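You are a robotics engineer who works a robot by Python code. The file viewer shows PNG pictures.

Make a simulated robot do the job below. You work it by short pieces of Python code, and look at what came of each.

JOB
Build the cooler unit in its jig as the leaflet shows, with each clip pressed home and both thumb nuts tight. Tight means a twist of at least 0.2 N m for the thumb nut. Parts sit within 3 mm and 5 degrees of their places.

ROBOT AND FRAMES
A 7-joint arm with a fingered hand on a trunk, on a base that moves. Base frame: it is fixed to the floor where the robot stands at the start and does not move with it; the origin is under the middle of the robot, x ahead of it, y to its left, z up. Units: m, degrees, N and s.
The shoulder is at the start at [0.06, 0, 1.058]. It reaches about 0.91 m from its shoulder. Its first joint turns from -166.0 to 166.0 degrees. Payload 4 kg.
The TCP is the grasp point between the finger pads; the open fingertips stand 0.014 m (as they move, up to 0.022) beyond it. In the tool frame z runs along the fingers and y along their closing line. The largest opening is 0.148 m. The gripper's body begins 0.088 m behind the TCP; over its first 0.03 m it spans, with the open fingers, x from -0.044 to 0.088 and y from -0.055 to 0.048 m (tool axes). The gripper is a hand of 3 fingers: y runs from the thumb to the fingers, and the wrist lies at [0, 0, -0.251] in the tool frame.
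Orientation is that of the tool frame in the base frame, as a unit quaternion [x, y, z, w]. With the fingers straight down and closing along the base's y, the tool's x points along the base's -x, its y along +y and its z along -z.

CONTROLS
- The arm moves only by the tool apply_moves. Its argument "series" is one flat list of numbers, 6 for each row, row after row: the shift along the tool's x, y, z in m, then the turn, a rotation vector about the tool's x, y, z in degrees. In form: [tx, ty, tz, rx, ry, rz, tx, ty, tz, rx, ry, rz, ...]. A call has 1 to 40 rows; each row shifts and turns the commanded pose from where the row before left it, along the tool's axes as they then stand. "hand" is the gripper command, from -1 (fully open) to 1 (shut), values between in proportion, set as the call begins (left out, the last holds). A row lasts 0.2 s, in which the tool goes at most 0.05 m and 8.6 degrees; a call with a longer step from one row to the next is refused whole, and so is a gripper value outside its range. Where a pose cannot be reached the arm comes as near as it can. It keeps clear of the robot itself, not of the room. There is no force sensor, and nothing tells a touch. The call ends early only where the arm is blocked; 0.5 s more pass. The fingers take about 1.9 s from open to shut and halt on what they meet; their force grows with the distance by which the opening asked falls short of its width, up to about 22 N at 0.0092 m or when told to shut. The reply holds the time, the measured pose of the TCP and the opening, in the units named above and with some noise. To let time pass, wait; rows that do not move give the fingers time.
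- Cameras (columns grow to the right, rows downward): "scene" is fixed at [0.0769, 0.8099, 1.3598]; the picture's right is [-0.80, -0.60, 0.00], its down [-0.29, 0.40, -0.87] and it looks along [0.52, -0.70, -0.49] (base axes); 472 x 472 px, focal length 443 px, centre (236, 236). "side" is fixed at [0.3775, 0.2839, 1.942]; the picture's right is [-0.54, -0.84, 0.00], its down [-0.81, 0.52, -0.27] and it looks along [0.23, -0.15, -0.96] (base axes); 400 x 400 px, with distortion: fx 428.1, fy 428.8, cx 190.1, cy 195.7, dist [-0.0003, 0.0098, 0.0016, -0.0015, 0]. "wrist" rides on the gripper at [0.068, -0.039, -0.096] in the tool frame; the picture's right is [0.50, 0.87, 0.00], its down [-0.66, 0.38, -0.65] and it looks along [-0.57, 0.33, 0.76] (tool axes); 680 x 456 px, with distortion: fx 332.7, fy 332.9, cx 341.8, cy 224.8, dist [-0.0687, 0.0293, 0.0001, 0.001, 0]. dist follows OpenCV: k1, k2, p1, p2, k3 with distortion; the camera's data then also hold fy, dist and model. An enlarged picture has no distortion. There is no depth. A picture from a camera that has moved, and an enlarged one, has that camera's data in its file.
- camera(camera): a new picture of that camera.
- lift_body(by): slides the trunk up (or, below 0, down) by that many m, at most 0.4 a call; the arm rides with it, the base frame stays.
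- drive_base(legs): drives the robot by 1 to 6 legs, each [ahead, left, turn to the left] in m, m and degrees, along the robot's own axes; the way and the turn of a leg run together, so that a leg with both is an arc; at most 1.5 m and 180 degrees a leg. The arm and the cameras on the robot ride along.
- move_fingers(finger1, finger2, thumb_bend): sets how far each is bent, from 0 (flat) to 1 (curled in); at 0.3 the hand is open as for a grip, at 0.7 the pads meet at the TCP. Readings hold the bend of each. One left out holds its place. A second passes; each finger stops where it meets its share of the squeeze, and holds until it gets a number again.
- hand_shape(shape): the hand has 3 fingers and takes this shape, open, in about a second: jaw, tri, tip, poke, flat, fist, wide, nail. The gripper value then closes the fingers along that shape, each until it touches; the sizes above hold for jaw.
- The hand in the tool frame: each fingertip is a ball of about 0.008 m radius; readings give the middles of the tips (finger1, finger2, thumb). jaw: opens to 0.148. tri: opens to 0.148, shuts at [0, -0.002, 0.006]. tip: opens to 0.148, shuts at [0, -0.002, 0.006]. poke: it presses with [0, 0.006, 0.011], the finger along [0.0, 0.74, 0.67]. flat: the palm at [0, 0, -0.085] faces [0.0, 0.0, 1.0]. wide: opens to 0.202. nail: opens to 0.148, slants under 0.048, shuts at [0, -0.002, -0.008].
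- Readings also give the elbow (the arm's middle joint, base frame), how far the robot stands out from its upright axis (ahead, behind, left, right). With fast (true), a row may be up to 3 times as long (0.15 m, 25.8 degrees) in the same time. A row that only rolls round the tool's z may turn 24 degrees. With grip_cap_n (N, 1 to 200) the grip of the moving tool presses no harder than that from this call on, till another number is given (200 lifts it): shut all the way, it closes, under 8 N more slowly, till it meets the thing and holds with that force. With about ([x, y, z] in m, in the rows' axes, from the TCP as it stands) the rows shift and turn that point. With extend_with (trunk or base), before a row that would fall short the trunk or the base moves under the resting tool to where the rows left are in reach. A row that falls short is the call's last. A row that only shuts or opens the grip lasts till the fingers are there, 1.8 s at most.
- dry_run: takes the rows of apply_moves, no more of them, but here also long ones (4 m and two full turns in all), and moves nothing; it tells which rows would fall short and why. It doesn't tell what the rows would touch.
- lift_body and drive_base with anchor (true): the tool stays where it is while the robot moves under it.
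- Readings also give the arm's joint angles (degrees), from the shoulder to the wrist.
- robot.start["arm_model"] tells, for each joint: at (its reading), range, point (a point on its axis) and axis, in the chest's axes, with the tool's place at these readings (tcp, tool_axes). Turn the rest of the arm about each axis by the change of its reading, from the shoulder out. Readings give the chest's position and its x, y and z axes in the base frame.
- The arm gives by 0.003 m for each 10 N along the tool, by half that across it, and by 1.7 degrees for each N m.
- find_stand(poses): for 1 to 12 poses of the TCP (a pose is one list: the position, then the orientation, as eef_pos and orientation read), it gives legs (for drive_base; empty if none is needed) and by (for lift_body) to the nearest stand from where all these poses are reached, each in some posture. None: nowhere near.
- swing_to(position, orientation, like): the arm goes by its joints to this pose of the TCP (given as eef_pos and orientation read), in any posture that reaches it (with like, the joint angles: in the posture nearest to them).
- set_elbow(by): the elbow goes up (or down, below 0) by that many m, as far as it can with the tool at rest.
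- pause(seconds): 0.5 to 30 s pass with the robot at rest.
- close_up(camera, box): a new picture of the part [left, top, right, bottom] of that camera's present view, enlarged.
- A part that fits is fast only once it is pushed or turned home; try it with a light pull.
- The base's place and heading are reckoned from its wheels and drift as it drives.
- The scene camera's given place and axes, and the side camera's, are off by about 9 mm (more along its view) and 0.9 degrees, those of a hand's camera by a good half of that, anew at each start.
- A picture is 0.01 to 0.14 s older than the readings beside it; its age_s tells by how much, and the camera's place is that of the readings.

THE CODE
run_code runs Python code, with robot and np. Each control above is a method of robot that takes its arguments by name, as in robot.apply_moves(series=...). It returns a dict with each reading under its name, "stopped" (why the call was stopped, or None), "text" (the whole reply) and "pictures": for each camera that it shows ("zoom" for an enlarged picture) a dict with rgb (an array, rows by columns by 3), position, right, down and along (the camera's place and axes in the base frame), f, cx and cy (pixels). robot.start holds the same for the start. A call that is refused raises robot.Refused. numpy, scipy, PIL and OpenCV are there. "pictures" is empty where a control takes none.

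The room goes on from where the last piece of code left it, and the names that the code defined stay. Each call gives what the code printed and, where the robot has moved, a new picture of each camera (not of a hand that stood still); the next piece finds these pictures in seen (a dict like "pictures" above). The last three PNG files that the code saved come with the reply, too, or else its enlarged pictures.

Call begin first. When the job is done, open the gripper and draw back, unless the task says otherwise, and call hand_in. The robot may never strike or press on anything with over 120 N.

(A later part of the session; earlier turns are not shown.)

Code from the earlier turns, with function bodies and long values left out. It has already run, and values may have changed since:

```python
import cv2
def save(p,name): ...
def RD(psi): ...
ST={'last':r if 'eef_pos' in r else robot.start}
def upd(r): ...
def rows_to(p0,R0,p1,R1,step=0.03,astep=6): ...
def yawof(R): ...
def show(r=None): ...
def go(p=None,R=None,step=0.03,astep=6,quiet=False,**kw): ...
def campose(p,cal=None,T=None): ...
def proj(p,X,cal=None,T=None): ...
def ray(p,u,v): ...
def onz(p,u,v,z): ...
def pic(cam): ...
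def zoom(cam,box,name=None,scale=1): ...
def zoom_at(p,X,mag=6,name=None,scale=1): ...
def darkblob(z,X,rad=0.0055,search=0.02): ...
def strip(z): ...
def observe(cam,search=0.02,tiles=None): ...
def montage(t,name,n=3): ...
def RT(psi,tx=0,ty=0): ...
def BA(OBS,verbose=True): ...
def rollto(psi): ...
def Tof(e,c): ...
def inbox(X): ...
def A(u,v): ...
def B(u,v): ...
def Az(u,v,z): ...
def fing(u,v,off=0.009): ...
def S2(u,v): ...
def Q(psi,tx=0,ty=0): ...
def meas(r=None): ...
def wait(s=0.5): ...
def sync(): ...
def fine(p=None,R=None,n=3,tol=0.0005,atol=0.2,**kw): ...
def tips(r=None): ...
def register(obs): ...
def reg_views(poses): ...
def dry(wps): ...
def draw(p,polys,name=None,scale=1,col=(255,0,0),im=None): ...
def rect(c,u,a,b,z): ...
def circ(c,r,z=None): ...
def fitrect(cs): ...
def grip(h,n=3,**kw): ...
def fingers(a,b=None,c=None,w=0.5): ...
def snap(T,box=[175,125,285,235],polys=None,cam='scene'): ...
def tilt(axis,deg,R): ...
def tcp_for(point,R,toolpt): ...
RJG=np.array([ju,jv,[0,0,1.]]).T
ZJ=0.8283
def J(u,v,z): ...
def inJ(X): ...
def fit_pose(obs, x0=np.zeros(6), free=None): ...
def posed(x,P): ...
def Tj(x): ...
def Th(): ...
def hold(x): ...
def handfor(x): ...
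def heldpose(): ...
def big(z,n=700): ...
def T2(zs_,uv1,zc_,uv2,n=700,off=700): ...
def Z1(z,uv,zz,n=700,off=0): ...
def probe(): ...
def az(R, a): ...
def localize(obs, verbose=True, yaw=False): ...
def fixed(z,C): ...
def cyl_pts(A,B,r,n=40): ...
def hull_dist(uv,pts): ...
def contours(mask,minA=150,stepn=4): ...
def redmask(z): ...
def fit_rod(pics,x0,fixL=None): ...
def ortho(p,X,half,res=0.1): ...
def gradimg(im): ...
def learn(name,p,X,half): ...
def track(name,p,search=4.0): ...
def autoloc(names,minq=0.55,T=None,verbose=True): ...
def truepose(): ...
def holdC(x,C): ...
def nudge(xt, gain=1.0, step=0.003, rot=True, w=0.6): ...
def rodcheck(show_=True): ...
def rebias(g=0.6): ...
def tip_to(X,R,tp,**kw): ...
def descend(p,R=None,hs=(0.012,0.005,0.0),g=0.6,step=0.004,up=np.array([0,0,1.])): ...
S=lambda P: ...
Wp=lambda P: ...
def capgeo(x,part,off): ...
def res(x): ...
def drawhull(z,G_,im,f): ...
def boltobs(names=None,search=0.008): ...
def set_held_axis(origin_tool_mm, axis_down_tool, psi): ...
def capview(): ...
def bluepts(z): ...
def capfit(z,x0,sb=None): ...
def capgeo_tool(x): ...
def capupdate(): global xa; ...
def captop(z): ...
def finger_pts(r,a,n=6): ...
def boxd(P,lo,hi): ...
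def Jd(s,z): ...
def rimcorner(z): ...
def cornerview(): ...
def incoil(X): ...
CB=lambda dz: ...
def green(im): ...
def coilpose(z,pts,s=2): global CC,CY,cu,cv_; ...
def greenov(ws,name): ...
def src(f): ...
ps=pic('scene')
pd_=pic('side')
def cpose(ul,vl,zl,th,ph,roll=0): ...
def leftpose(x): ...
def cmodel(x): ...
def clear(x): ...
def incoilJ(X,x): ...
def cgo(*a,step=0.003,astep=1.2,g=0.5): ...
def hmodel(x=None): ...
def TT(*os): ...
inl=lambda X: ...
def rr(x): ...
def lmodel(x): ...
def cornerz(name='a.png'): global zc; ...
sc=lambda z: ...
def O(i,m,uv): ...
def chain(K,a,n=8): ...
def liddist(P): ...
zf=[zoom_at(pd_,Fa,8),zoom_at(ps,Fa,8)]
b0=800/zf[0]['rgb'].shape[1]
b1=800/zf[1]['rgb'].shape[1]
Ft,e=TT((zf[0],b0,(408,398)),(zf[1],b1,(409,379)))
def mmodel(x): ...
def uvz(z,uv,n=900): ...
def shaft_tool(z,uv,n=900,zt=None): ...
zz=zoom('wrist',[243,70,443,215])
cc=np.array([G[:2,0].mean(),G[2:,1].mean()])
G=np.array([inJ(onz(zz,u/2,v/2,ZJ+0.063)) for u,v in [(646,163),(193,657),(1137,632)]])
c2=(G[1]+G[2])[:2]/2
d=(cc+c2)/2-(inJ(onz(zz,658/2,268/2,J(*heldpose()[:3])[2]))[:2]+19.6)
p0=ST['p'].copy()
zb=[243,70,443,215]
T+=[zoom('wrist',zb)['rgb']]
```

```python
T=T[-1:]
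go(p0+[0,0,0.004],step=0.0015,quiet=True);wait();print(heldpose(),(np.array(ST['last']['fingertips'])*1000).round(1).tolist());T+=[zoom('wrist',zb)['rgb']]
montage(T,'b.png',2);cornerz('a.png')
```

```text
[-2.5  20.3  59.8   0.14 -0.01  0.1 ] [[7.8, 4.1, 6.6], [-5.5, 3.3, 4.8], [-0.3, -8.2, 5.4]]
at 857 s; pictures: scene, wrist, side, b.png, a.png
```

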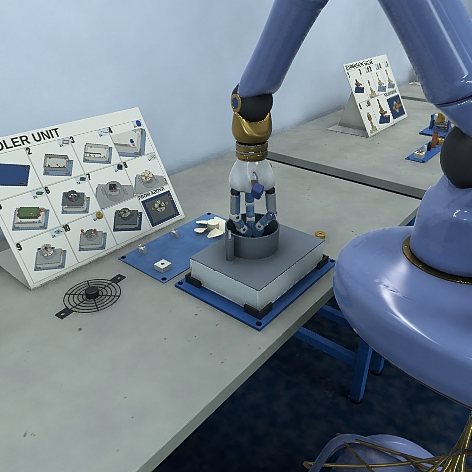

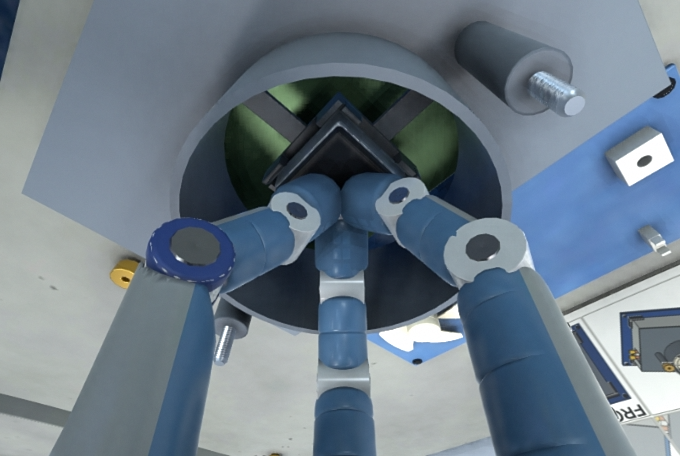

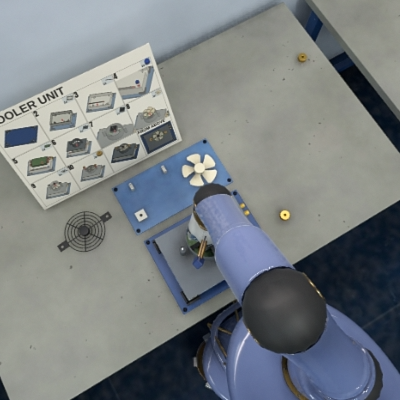

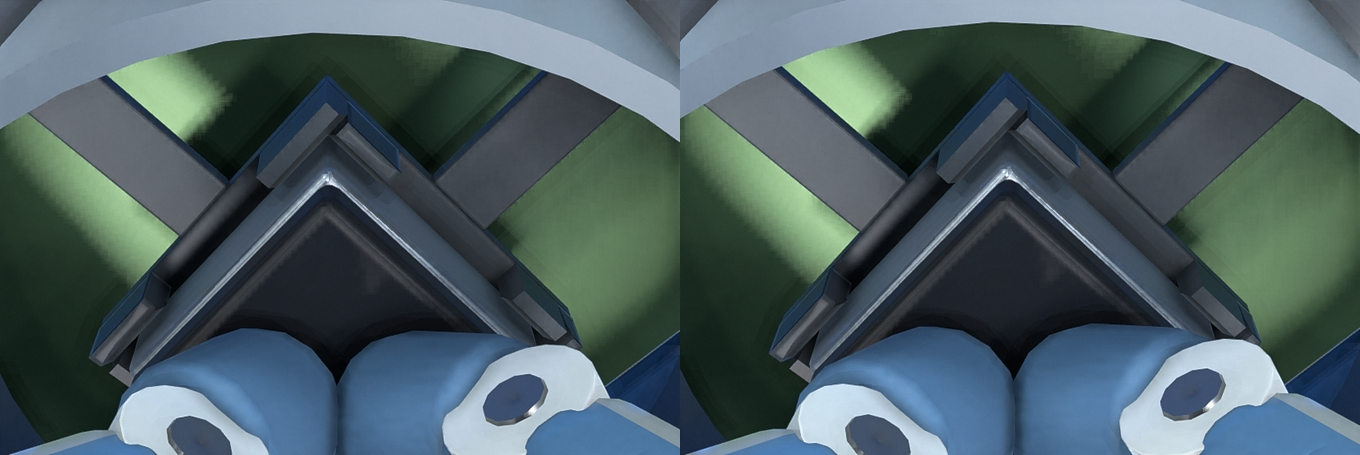

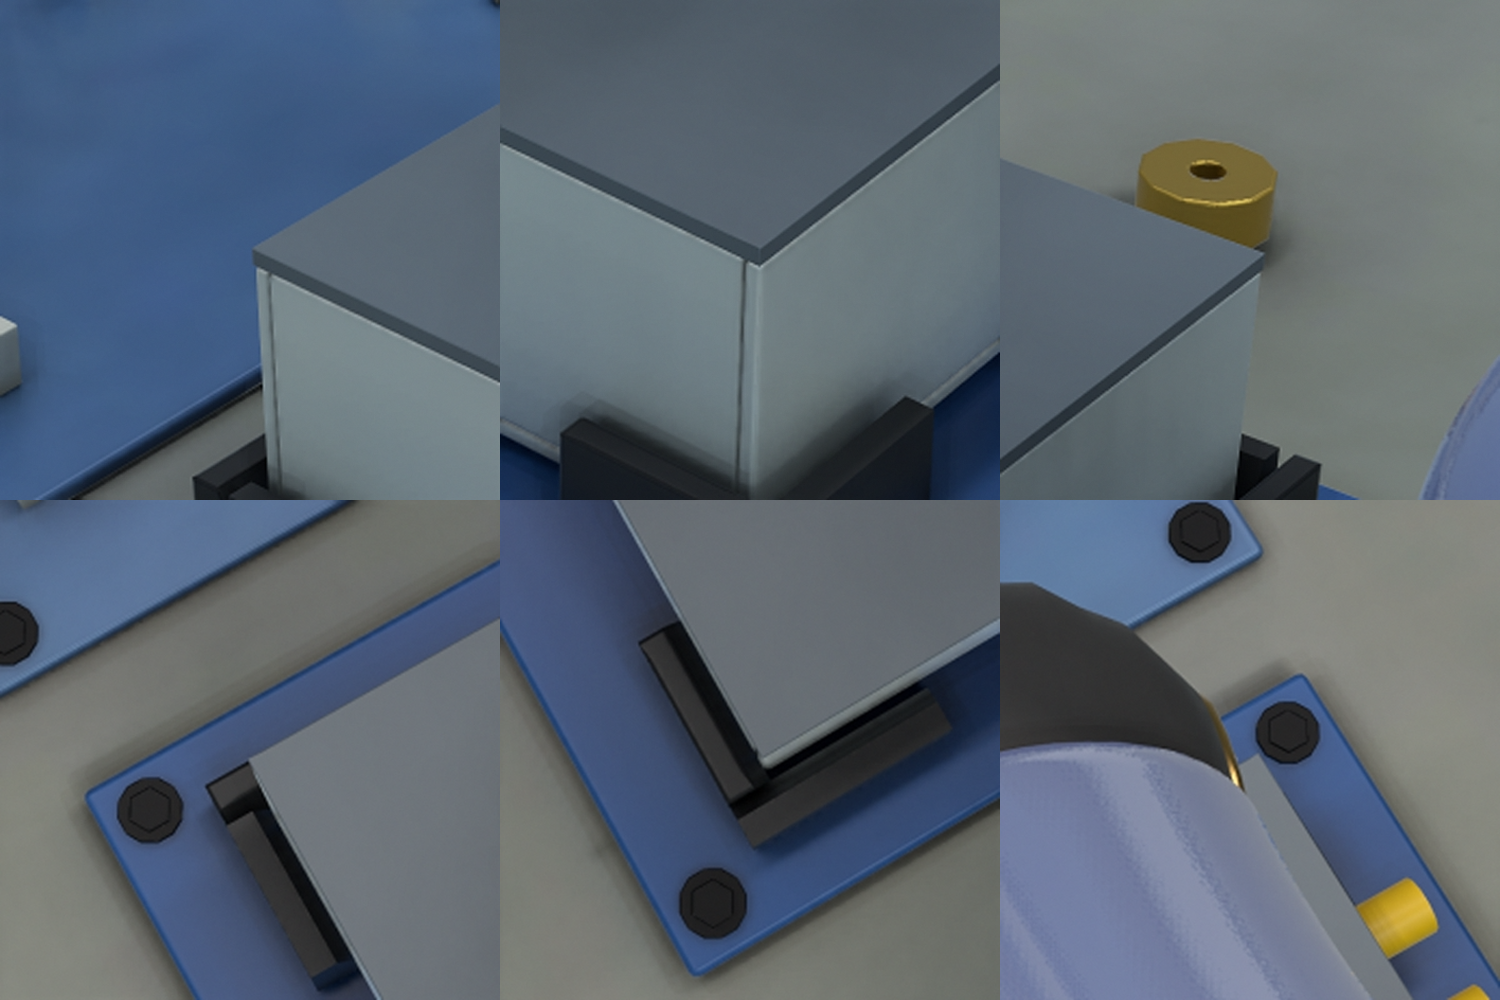

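```python
go(p0+[0,0.0005,-0.003],step=0.0015,quiet=True);wait()
go(p0+[0,0.0005,-0.011],step=0.002,quiet=True);wait()
go(p0+[0,0.0005,-0.003],step=0.003,quiet=True);wait()
grip(0.84,3)
go(ST['p']+[0,0,0.015],step=0.003,quiet=True);go(ST['p']+[0,0,0.07],step=0.015,quiet=True);wait()
pw=pic('wrist');save(cv2.resize(pw['rgb'],None,fx=2,fy=2,interpolation=cv2.INTER_CUBIC),'c.png')
go([0.52,-0.10,1.03],-90,astep=8,quiet=True,hand=0.3);wait()
cornerz('a.png');zd=zoom_at(pd_,J(0,20,75),8);save(big(zd,900),'b.png')
```

```text
w 0.0101 tips [[10.8, 7.5, 6.3], [-10.8, 5.9, 5.4], [-0.5, -13.0, 5.8]]
at 870 s; pictures: scene, wrist, side, c.png, a.png, b.png
```

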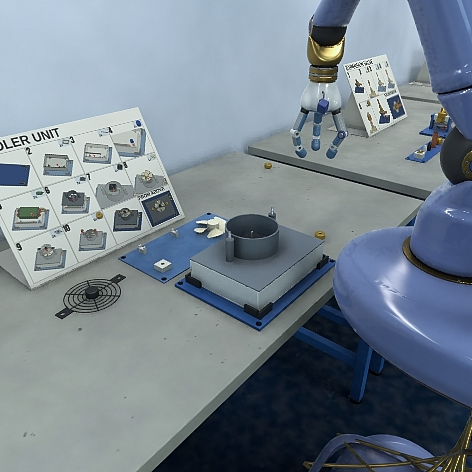

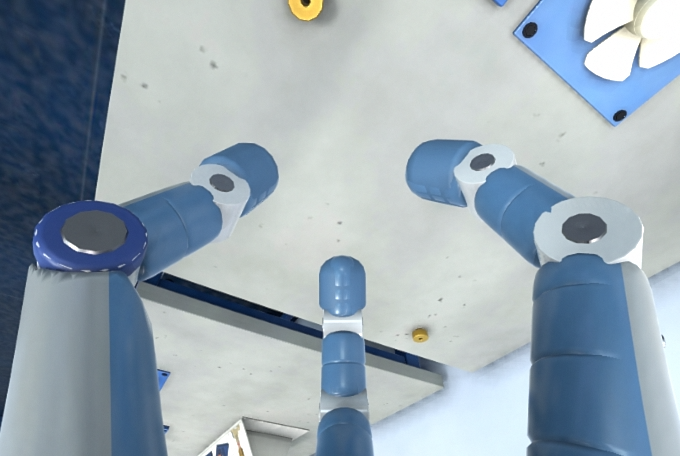

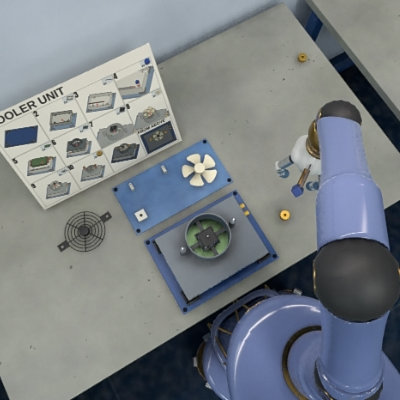

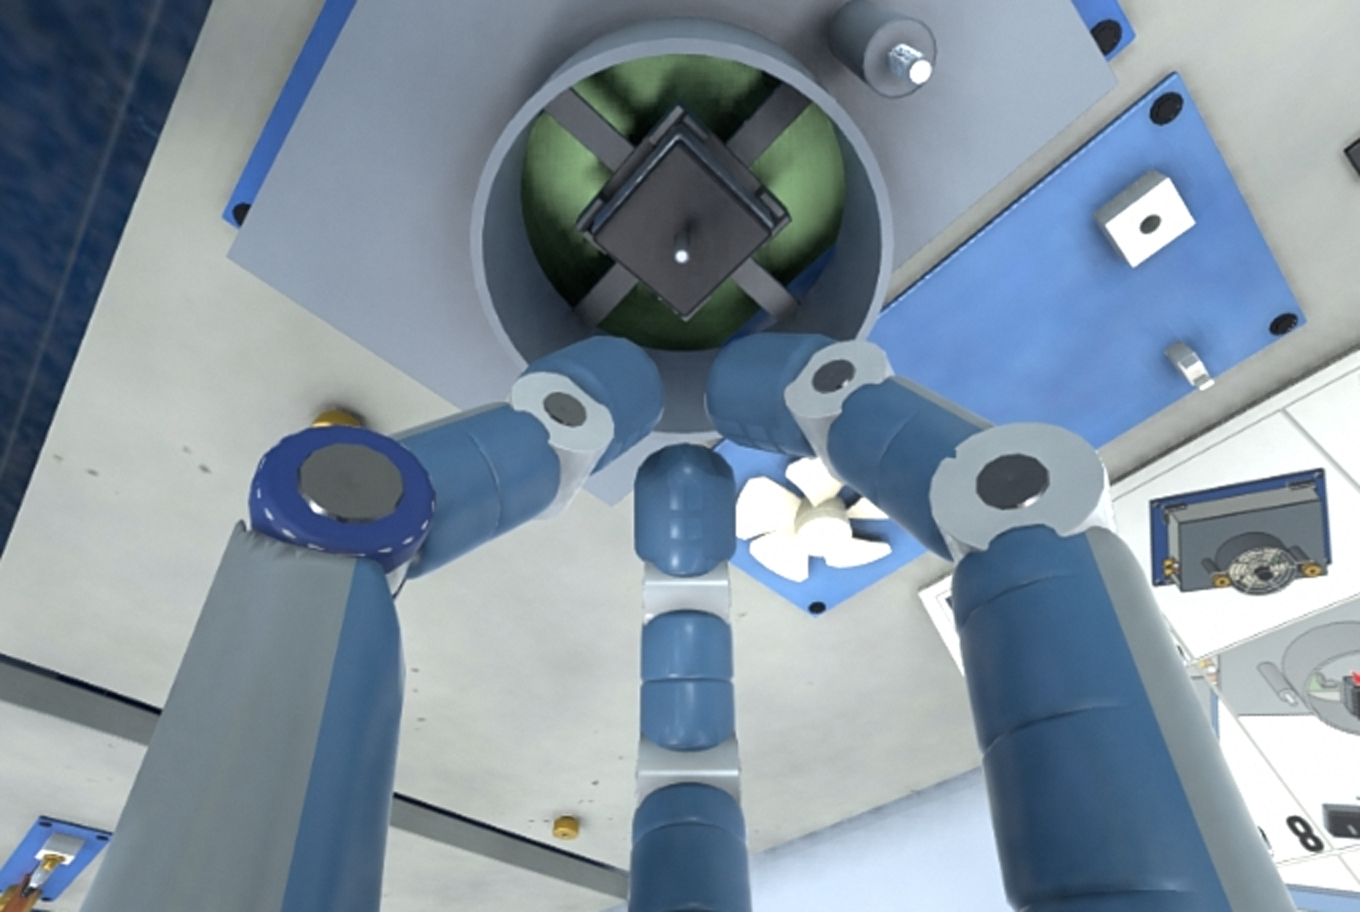

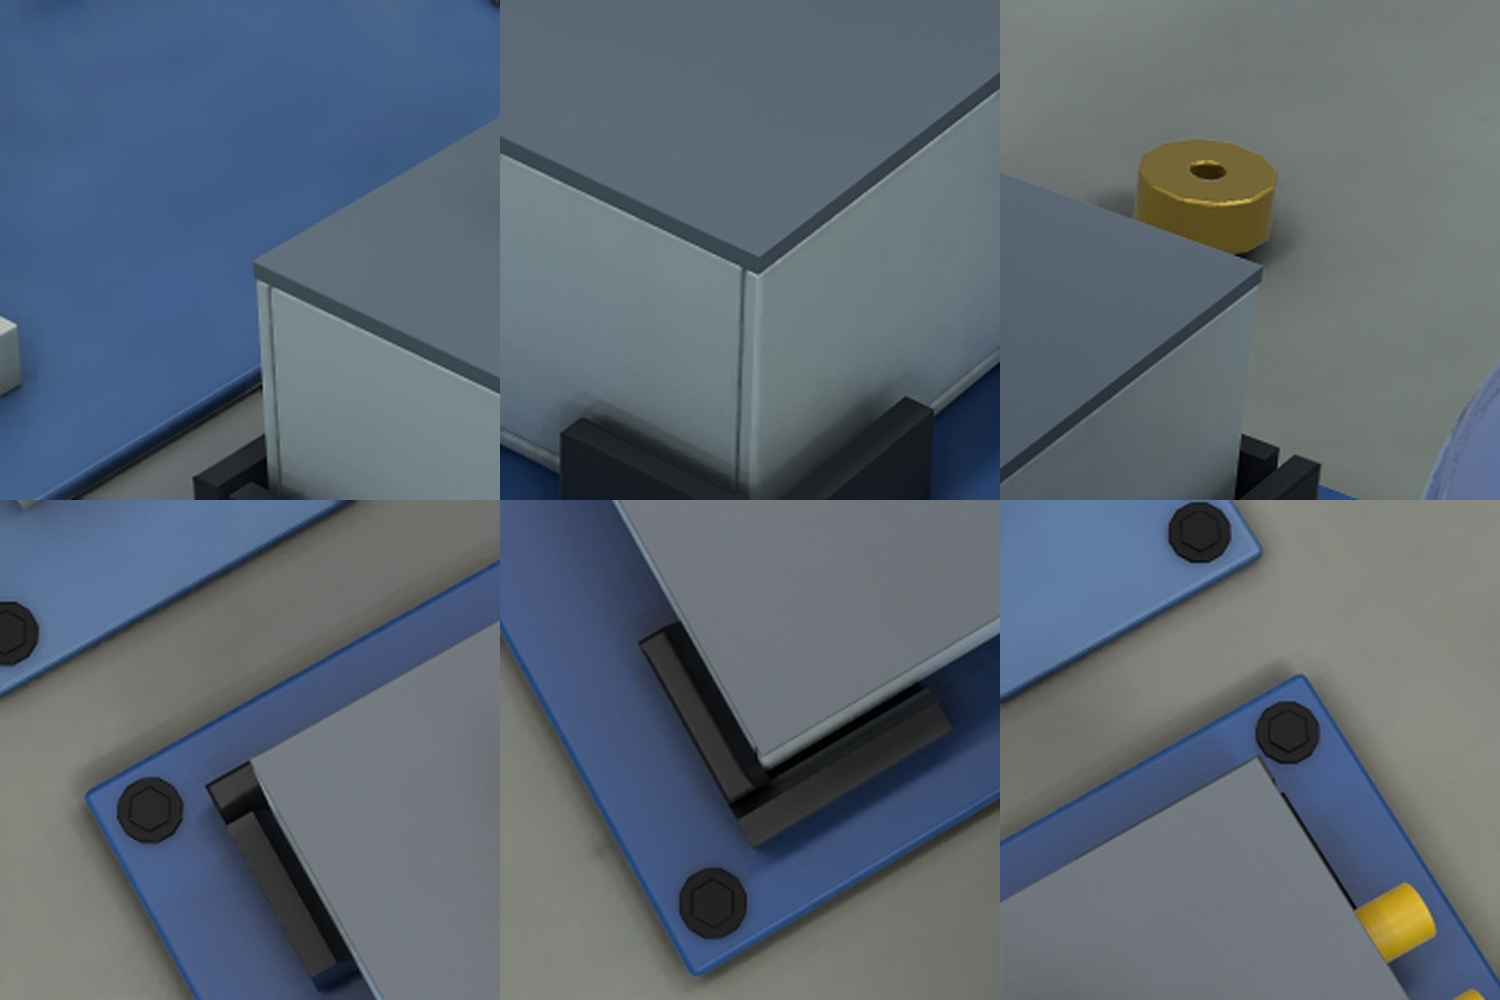

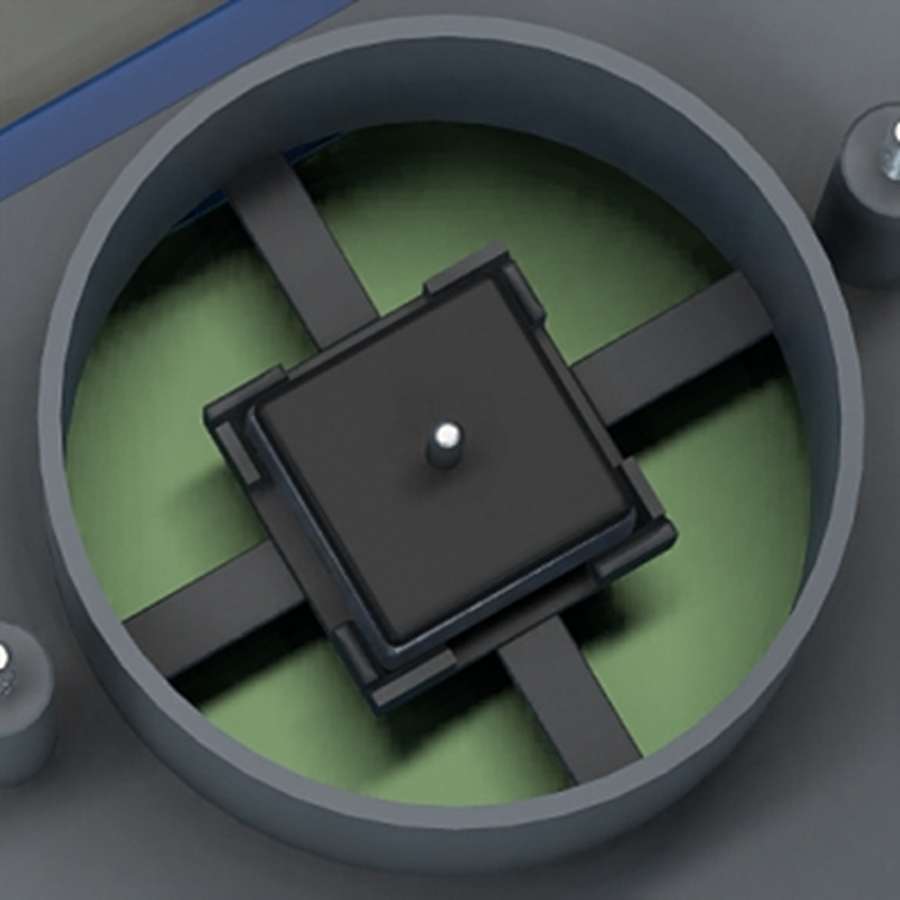

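```python
s2=900/zd['rgb'].shape[1]
SH,e=TT((zd,s2,(448,434)),(pw,2,(682,256)));print(inJ(SH),e,inJ(onz(zd,448/s2,434/s2,ZJ+0.0893)))
def pol(X): d=(X-Ft)*1000;return round(np.hypot(*d[:2]),1),round(np.degrees(np.arctan2(d[1],d[0])),1),round((X[2]-0.8243)*1000,1)
for n,(p_,q_) in dict(tipHi=((477,645),(545,513)),tipHi2=((462,678),(545,532)),tipLo=((250,620),(326,578)),rootHi=((415,497),(442,461)),b2hi=((198,546),(260,518)),b2lo=((174,348),(177,466)),b2root=((323,450),(347,453))).items():
    X,e=TT((zf[0],b0,p_),(zf[1],b1,q_));print(n,pol(X),e)
go([Ft[0]-0.0,Ft[1],0.93],-90,astep=8,quiet=True,hand=0.45);descend(np.r_[Ft[:2],0.875],RD(-90),hs=(0.02,0.0),step=0.01)
pw=pic('wrist');draw(pw,[circ(Ft,0.015)],'a.png',scale=2)
```

```text
[-1.4 20.3 92.2] [0.13, 0.13] [-0.9 20.7 89.3]
tipHi (np.float64(42.9), np.float64(163.4), np.float64(11.9)) [0.16, 0.16]
tipHi2 (np.float64(48.1), np.float64(158.8), np.float64(11.5)) [0.1, 0.1]
tipLo (np.float64(43.1), np.float64(109.0), np.float64(2.3)) [0.13, 0.13]
rootHi (np.float64(14.4), np.float64(152.9), np.float64(10.8)) [0.11, 0.11]
b2hi (np.float64(42.6), np.float64(90.7), np.float64(10.7)) [0.04, 0.04]
b2lo (np.float64(43.1), np.float64(36.1), np.float64(2.4)) [0.02, 0.02]
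b2root (np.float64(15.5), np.float64(80.8), np.float64(11.2)) [0.1, 0.1]
t 874.9 pos [0.7065 0.0492 0.8727] yaw -89.7 err mm [-0.7  1.  -2.3] deg [0.2 0.2 0.3] w 0.0406 q [-13.3, 56.2, -30.8, 81.7, 33.1, 51.5, -27.0]
at 875 s; pictures: scene, wrist, side, a.png
```

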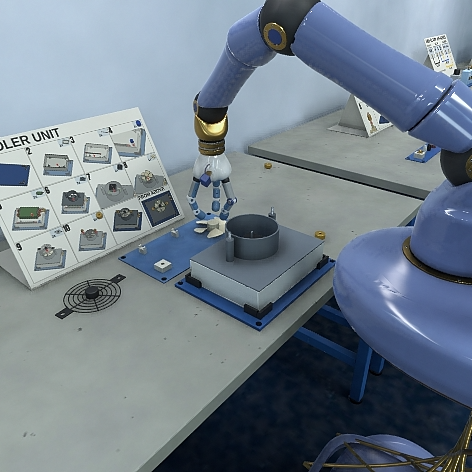

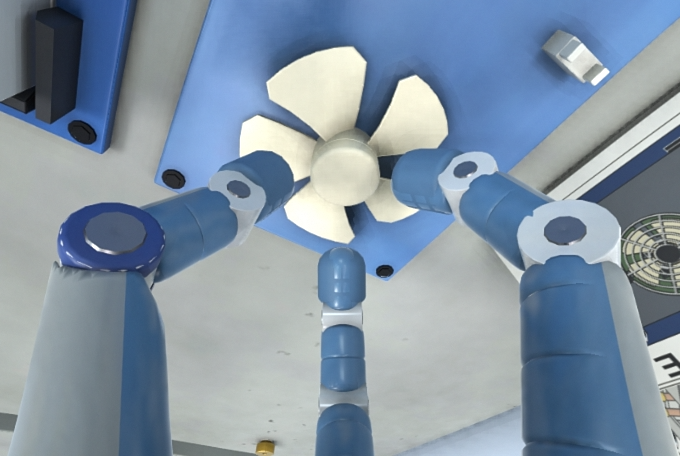

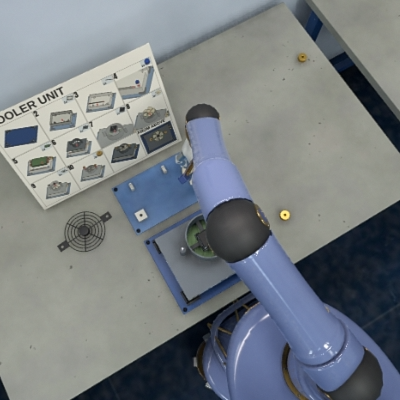

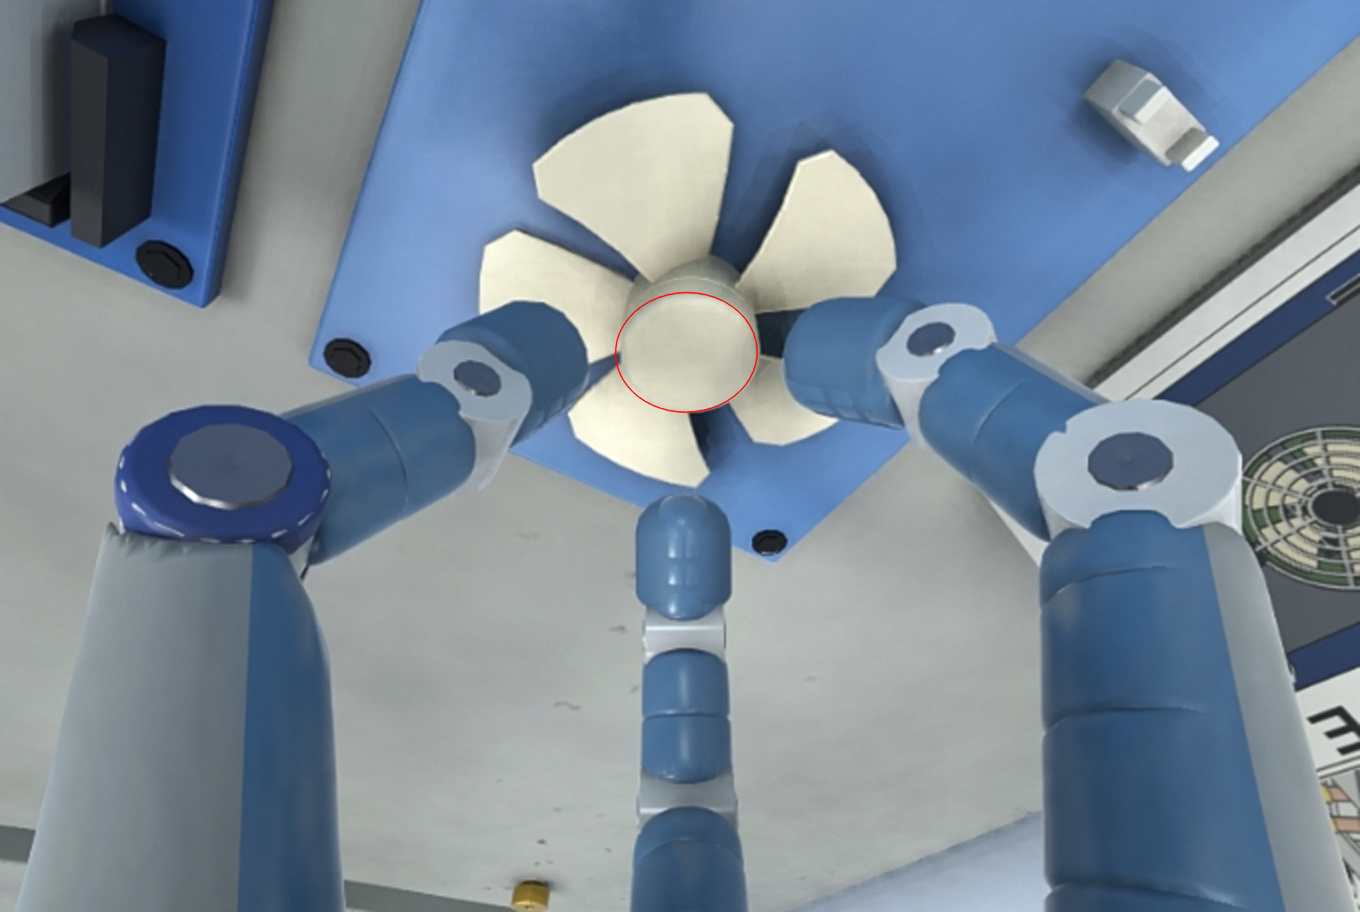

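```python
pg=np.r_[Ft[:2],0.8487]
grip(0.5,2)
descend(pg,RD(-79),hs=(0.014,0.005,0.0),g=0.6,step=0.004)
print([pol(t) for t in tips()])
T=[];bx=[185,200,240,255];snap(T,bx,[circ(Ft,0.015)])
grip(1,3,grip_cap_n=6);snap(T,bx,[circ(Ft,0.015)]);print([pol(t) for t in tips()])
go(ST['p']+[0,0,0.008],step=0.002);wait();snap(T,bx,[circ(Ft+[0,0,0.008],0.015)]);print((np.array(ST['last']['fingertips'])*1000).round(1).tolist())
montage(T,'a.png',3);zz=zoom('wrist',[203,70,483,260]);save(cv2.resize(zz['rgb'],None,fx=2,fy=2,interpolation=cv2.INTER_CUBIC),'b.png')
```

```text
w 0.0373 tips [[23.3, 13.1, 6.2], [-22.8, 13.3, 5.3], [0.0, -27.1, 6.3]]
t 880.4 pos [0.707  0.0469 0.851 ] yaw -79.0 err mm [-0.2 -1.3  2.3] deg [-0.2 -0.   0. ] w 0.0373 q [-11.9, 58.4, -28.3, 81.1, 32.3, 48.6, -37.0]
[(np.float64(25.4), np.float64(71.2), np.float64(20.5)), (np.float64(27.3), np.float64(-50.9), np.float64(21.5)), (np.float64(27.6), np.float64(-166.3), np.float64(20.4))]
w 0.0242 tips [[17.5, 8.9, 6.1], [-17.6, 10.4, 5.1], [-0.6, -20.1, 6.6]]
[(np.float64(18.4), np.float64(74.1), np.float64(20.7)), (np.float64(21.1), np.float64(-51.1), np.float64(21.8)), (np.float64(20.7), np.float64(-164.3), np.float64(20.2))]
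t 883.7 pos [0.7072 0.0481 0.8592] yaw -79.0 err mm [-0.  -0.1  2.5] deg [-0.2 -0.   0. ] w 0.0244 q [-12.2, 57.5, -28.6, 81.3, 31.9, 49.2, -36.8]
[[17.5, 8.9, 6.1], [-16.8, 9.0, 4.5], [-0.6, -20.1, 6.6]]
at 884 s; pictures: scene, wrist, side, a.png, b.png
```

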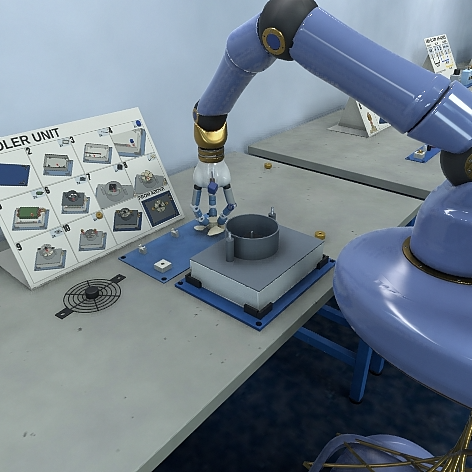

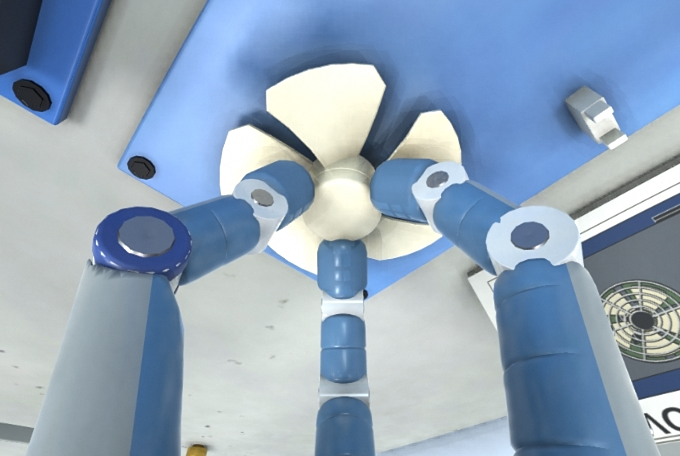

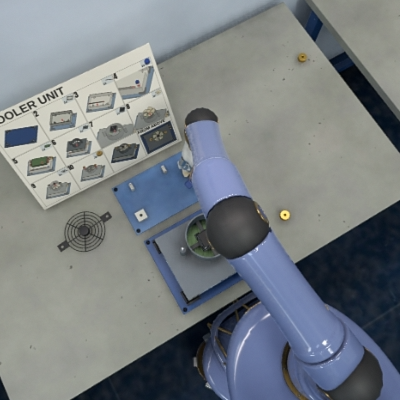

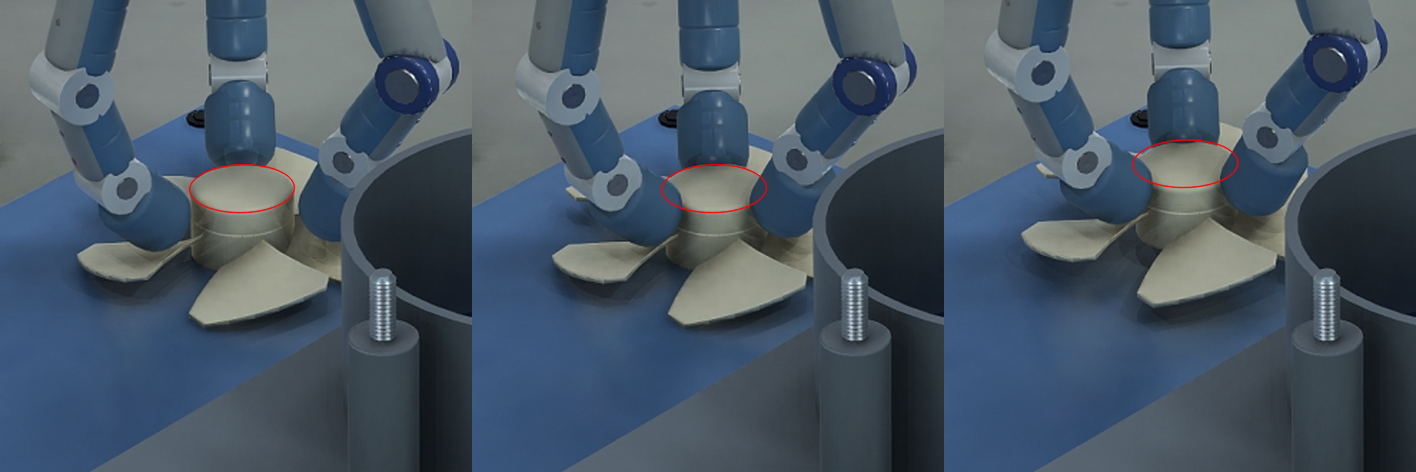

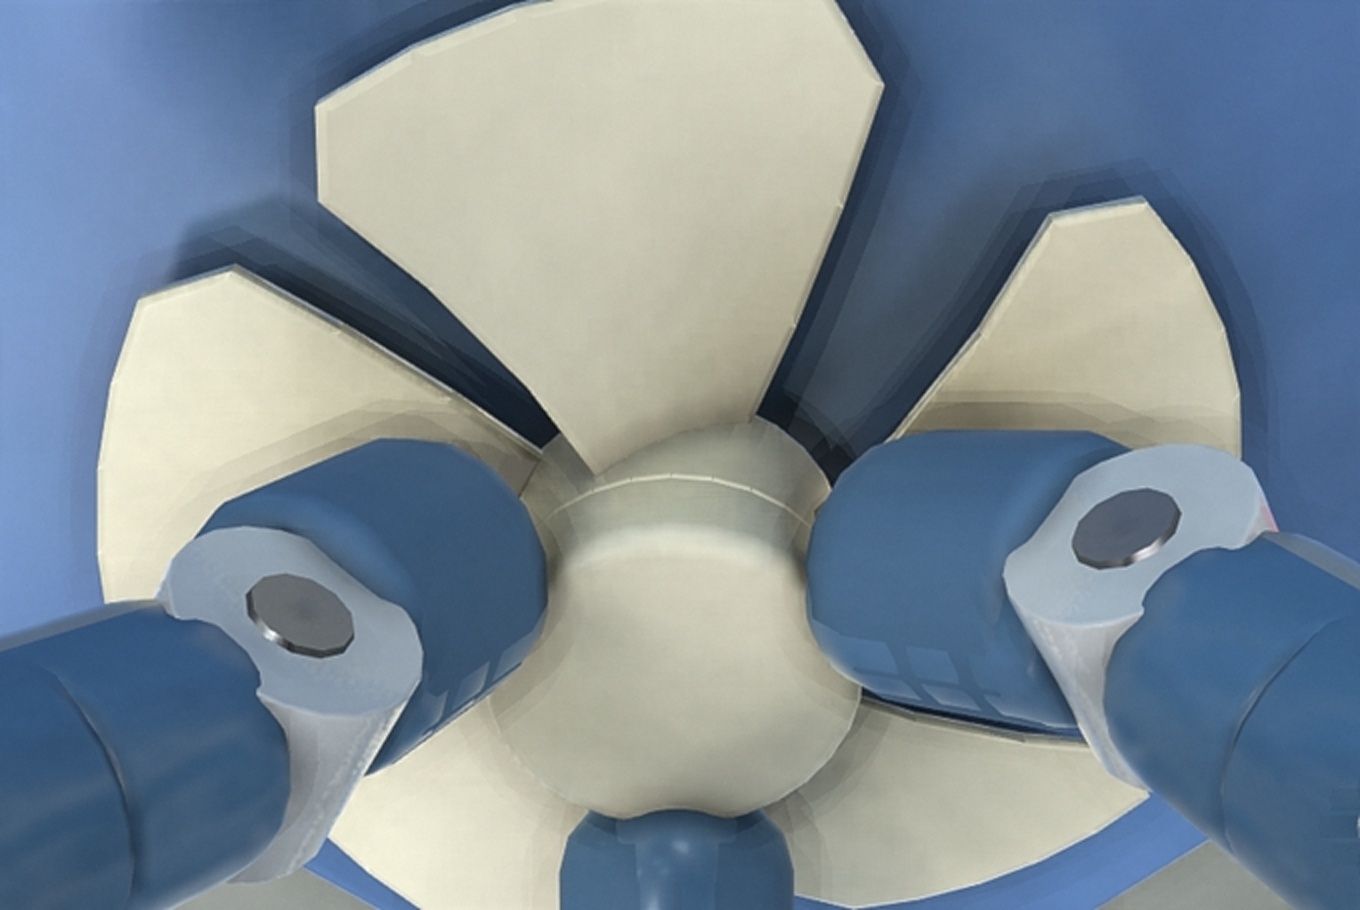

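```python
go(ST['p']+[0,0,-0.008],step=0.002,quiet=True);wait();grip(0.55,2)
T=[];snap(T,bx,[circ(Ft,0.015)]);show()
go(ST['p']+[0,0,-0.003],step=0.0015);wait();show();print([pol(t) for t in tips()]);snap(T,bx,[circ(Ft,0.015)])
grip(1,3,grip_cap_n=6);print([pol(t) for t in tips()]);snap(T,bx,[circ(Ft,0.015)])
montage(T,'a.png',3);zz=zoom('wrist',[203,70,483,260]);save(cv2.resize(zz['rgb'],None,fx=2,fy=2,interpolation=cv2.INTER_CUBIC),'b.png')
```

```text
w 0.0318 tips [[21.3, 12.9, 6.4], [-20.2, 12.5, 6.0], [-0.4, -23.5, 6.1]]
t 888.0 pos [0.7092 0.048  0.8493] yaw -79.0 err mm [ 2.  -0.2  0.6] deg [-0.2 -0.   0. ] w 0.0318 q [-11.8, 58.5, -28.1, 80.7, 32.1, 48.6, -36.8]
t 888.9 pos [0.7085 0.0483 0.8493] yaw -79.0 err mm [1.3 0.1 3.6] deg [-0.2 -0.3  0. ] w 0.0324 q [-11.8, 58.5, -28.0, 80.9, 32.1, 48.3, -36.8]
t 889.4 pos [0.7083 0.0478 0.8494] yaw -79.1 err mm [ 1.1 -0.4  3.7] deg [ 0.1 -0.2 -0.1] w 0.0318 q [-11.4, 58.5, -27.8, 80.7, 32.3, 48.6, -37.1]
[(np.float64(24.3), np.float64(67.1), np.float64(18.7)), (np.float64(25.3), np.float64(-47.9), np.float64(20.6)), (np.float64(22.5), np.float64(-166.5), np.float64(18.9))]
w 0.0235 tips [[17.4, 10.9, 5.2], [-16.5, 9.6, 6.3], [-0.8, -21.2, 5.3]]
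[(np.float64(20.5), np.float64(66.2), np.float64(20.3)), (np.float64(20.0), np.float64(-47.7), np.float64(19.1)), (np.float64(20.5), np.float64(-165.1), np.float64(20.0))]
at 892 s; pictures: scene, wrist, side, a.png, b.png
```

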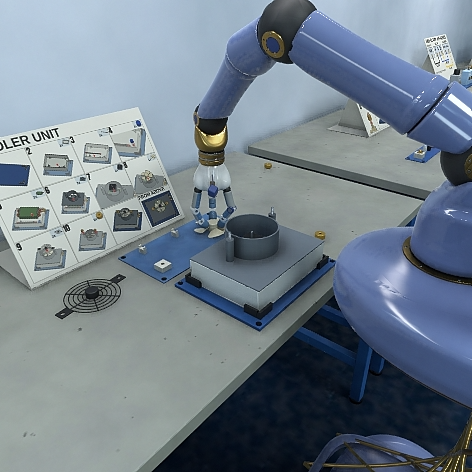

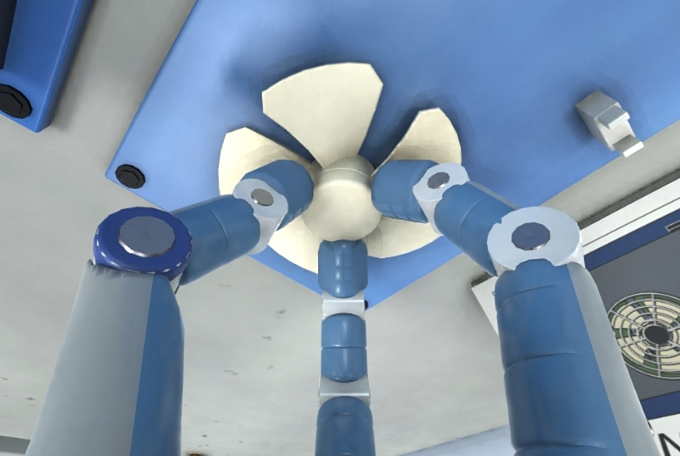

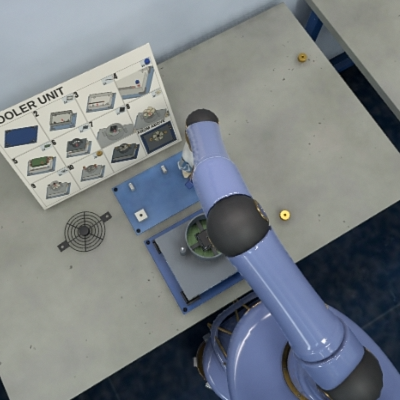

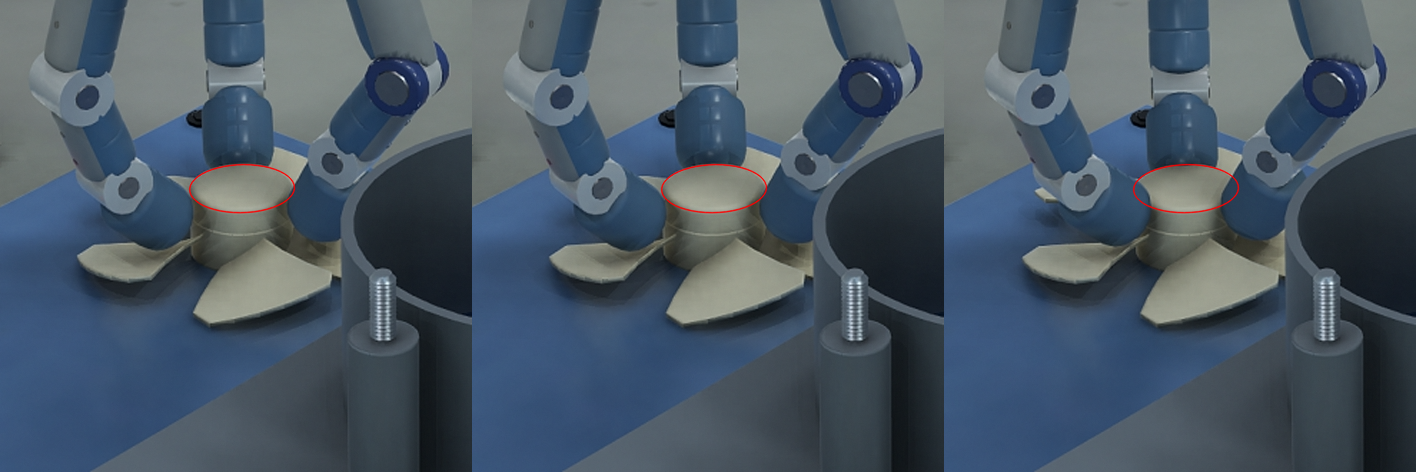

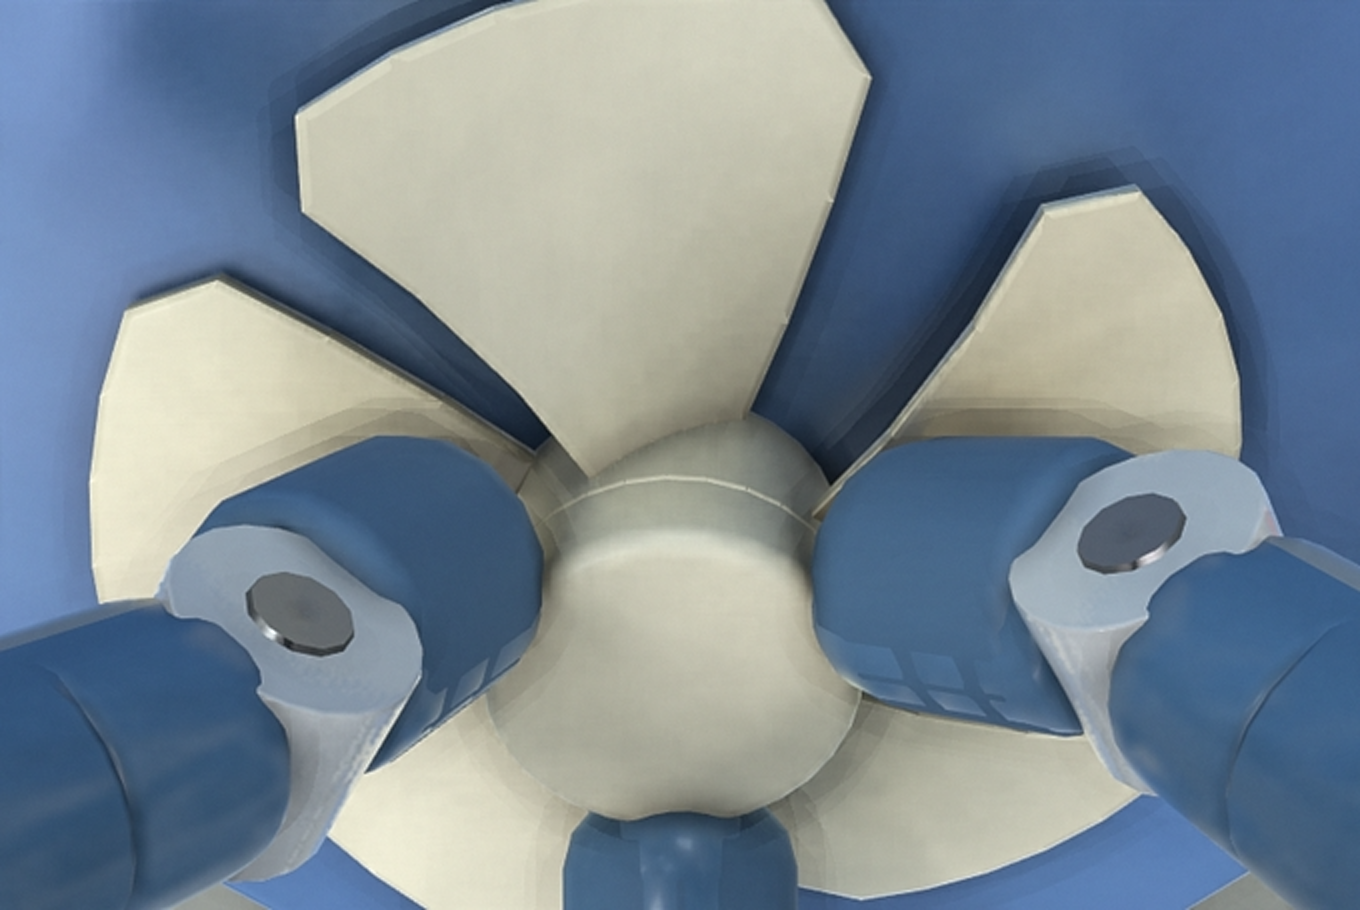

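```python
z0=zz;p0=ST['p'].copy()
go(p0+[0,0,0.012],step=0.002,quiet=True);wait();z1=zoom('wrist',[203,70,483,260])
go(p0+[-0.01,0.0,0.016],step=0.01,quiet=True);go(p0+[0,0.0,0.018],step=0.01,quiet=True);wait(1.5);print((np.array(ST['last']['fingertips'])*1000).round(1).tolist())
z2=zoom('wrist',[203,70,483,260]);save(np.hstack([z0['rgb'],z1['rgb'],z2['rgb']]),'c.png')
zz=zoom('wrist',[193,50,493,270]);save(cv2.resize(zz['rgb'],None,fx=2,fy=2,interpolation=cv2.INTER_CUBIC),'b.png')
zs=zoom_at(ps,Ft+[0,0,0.005],8);save(big(zs,1000),'a.png');show()
```

```text
[[17.3, 9.5, 6.2], [-16.5, 9.6, 6.3], [-0.8, -21.2, 5.3]]
t 896.5 pos [0.707  0.0479 0.8654] yaw -79.0 err mm [-0.2 -0.3  1.7] deg [ 0.1  0.1 -0. ] w 0.0233 q [-11.7, 56.4, -28.2, 81.6, 31.2, 49.9, -36.7]
at 897 s; pictures: scene, wrist, side, b.png, a.png
```

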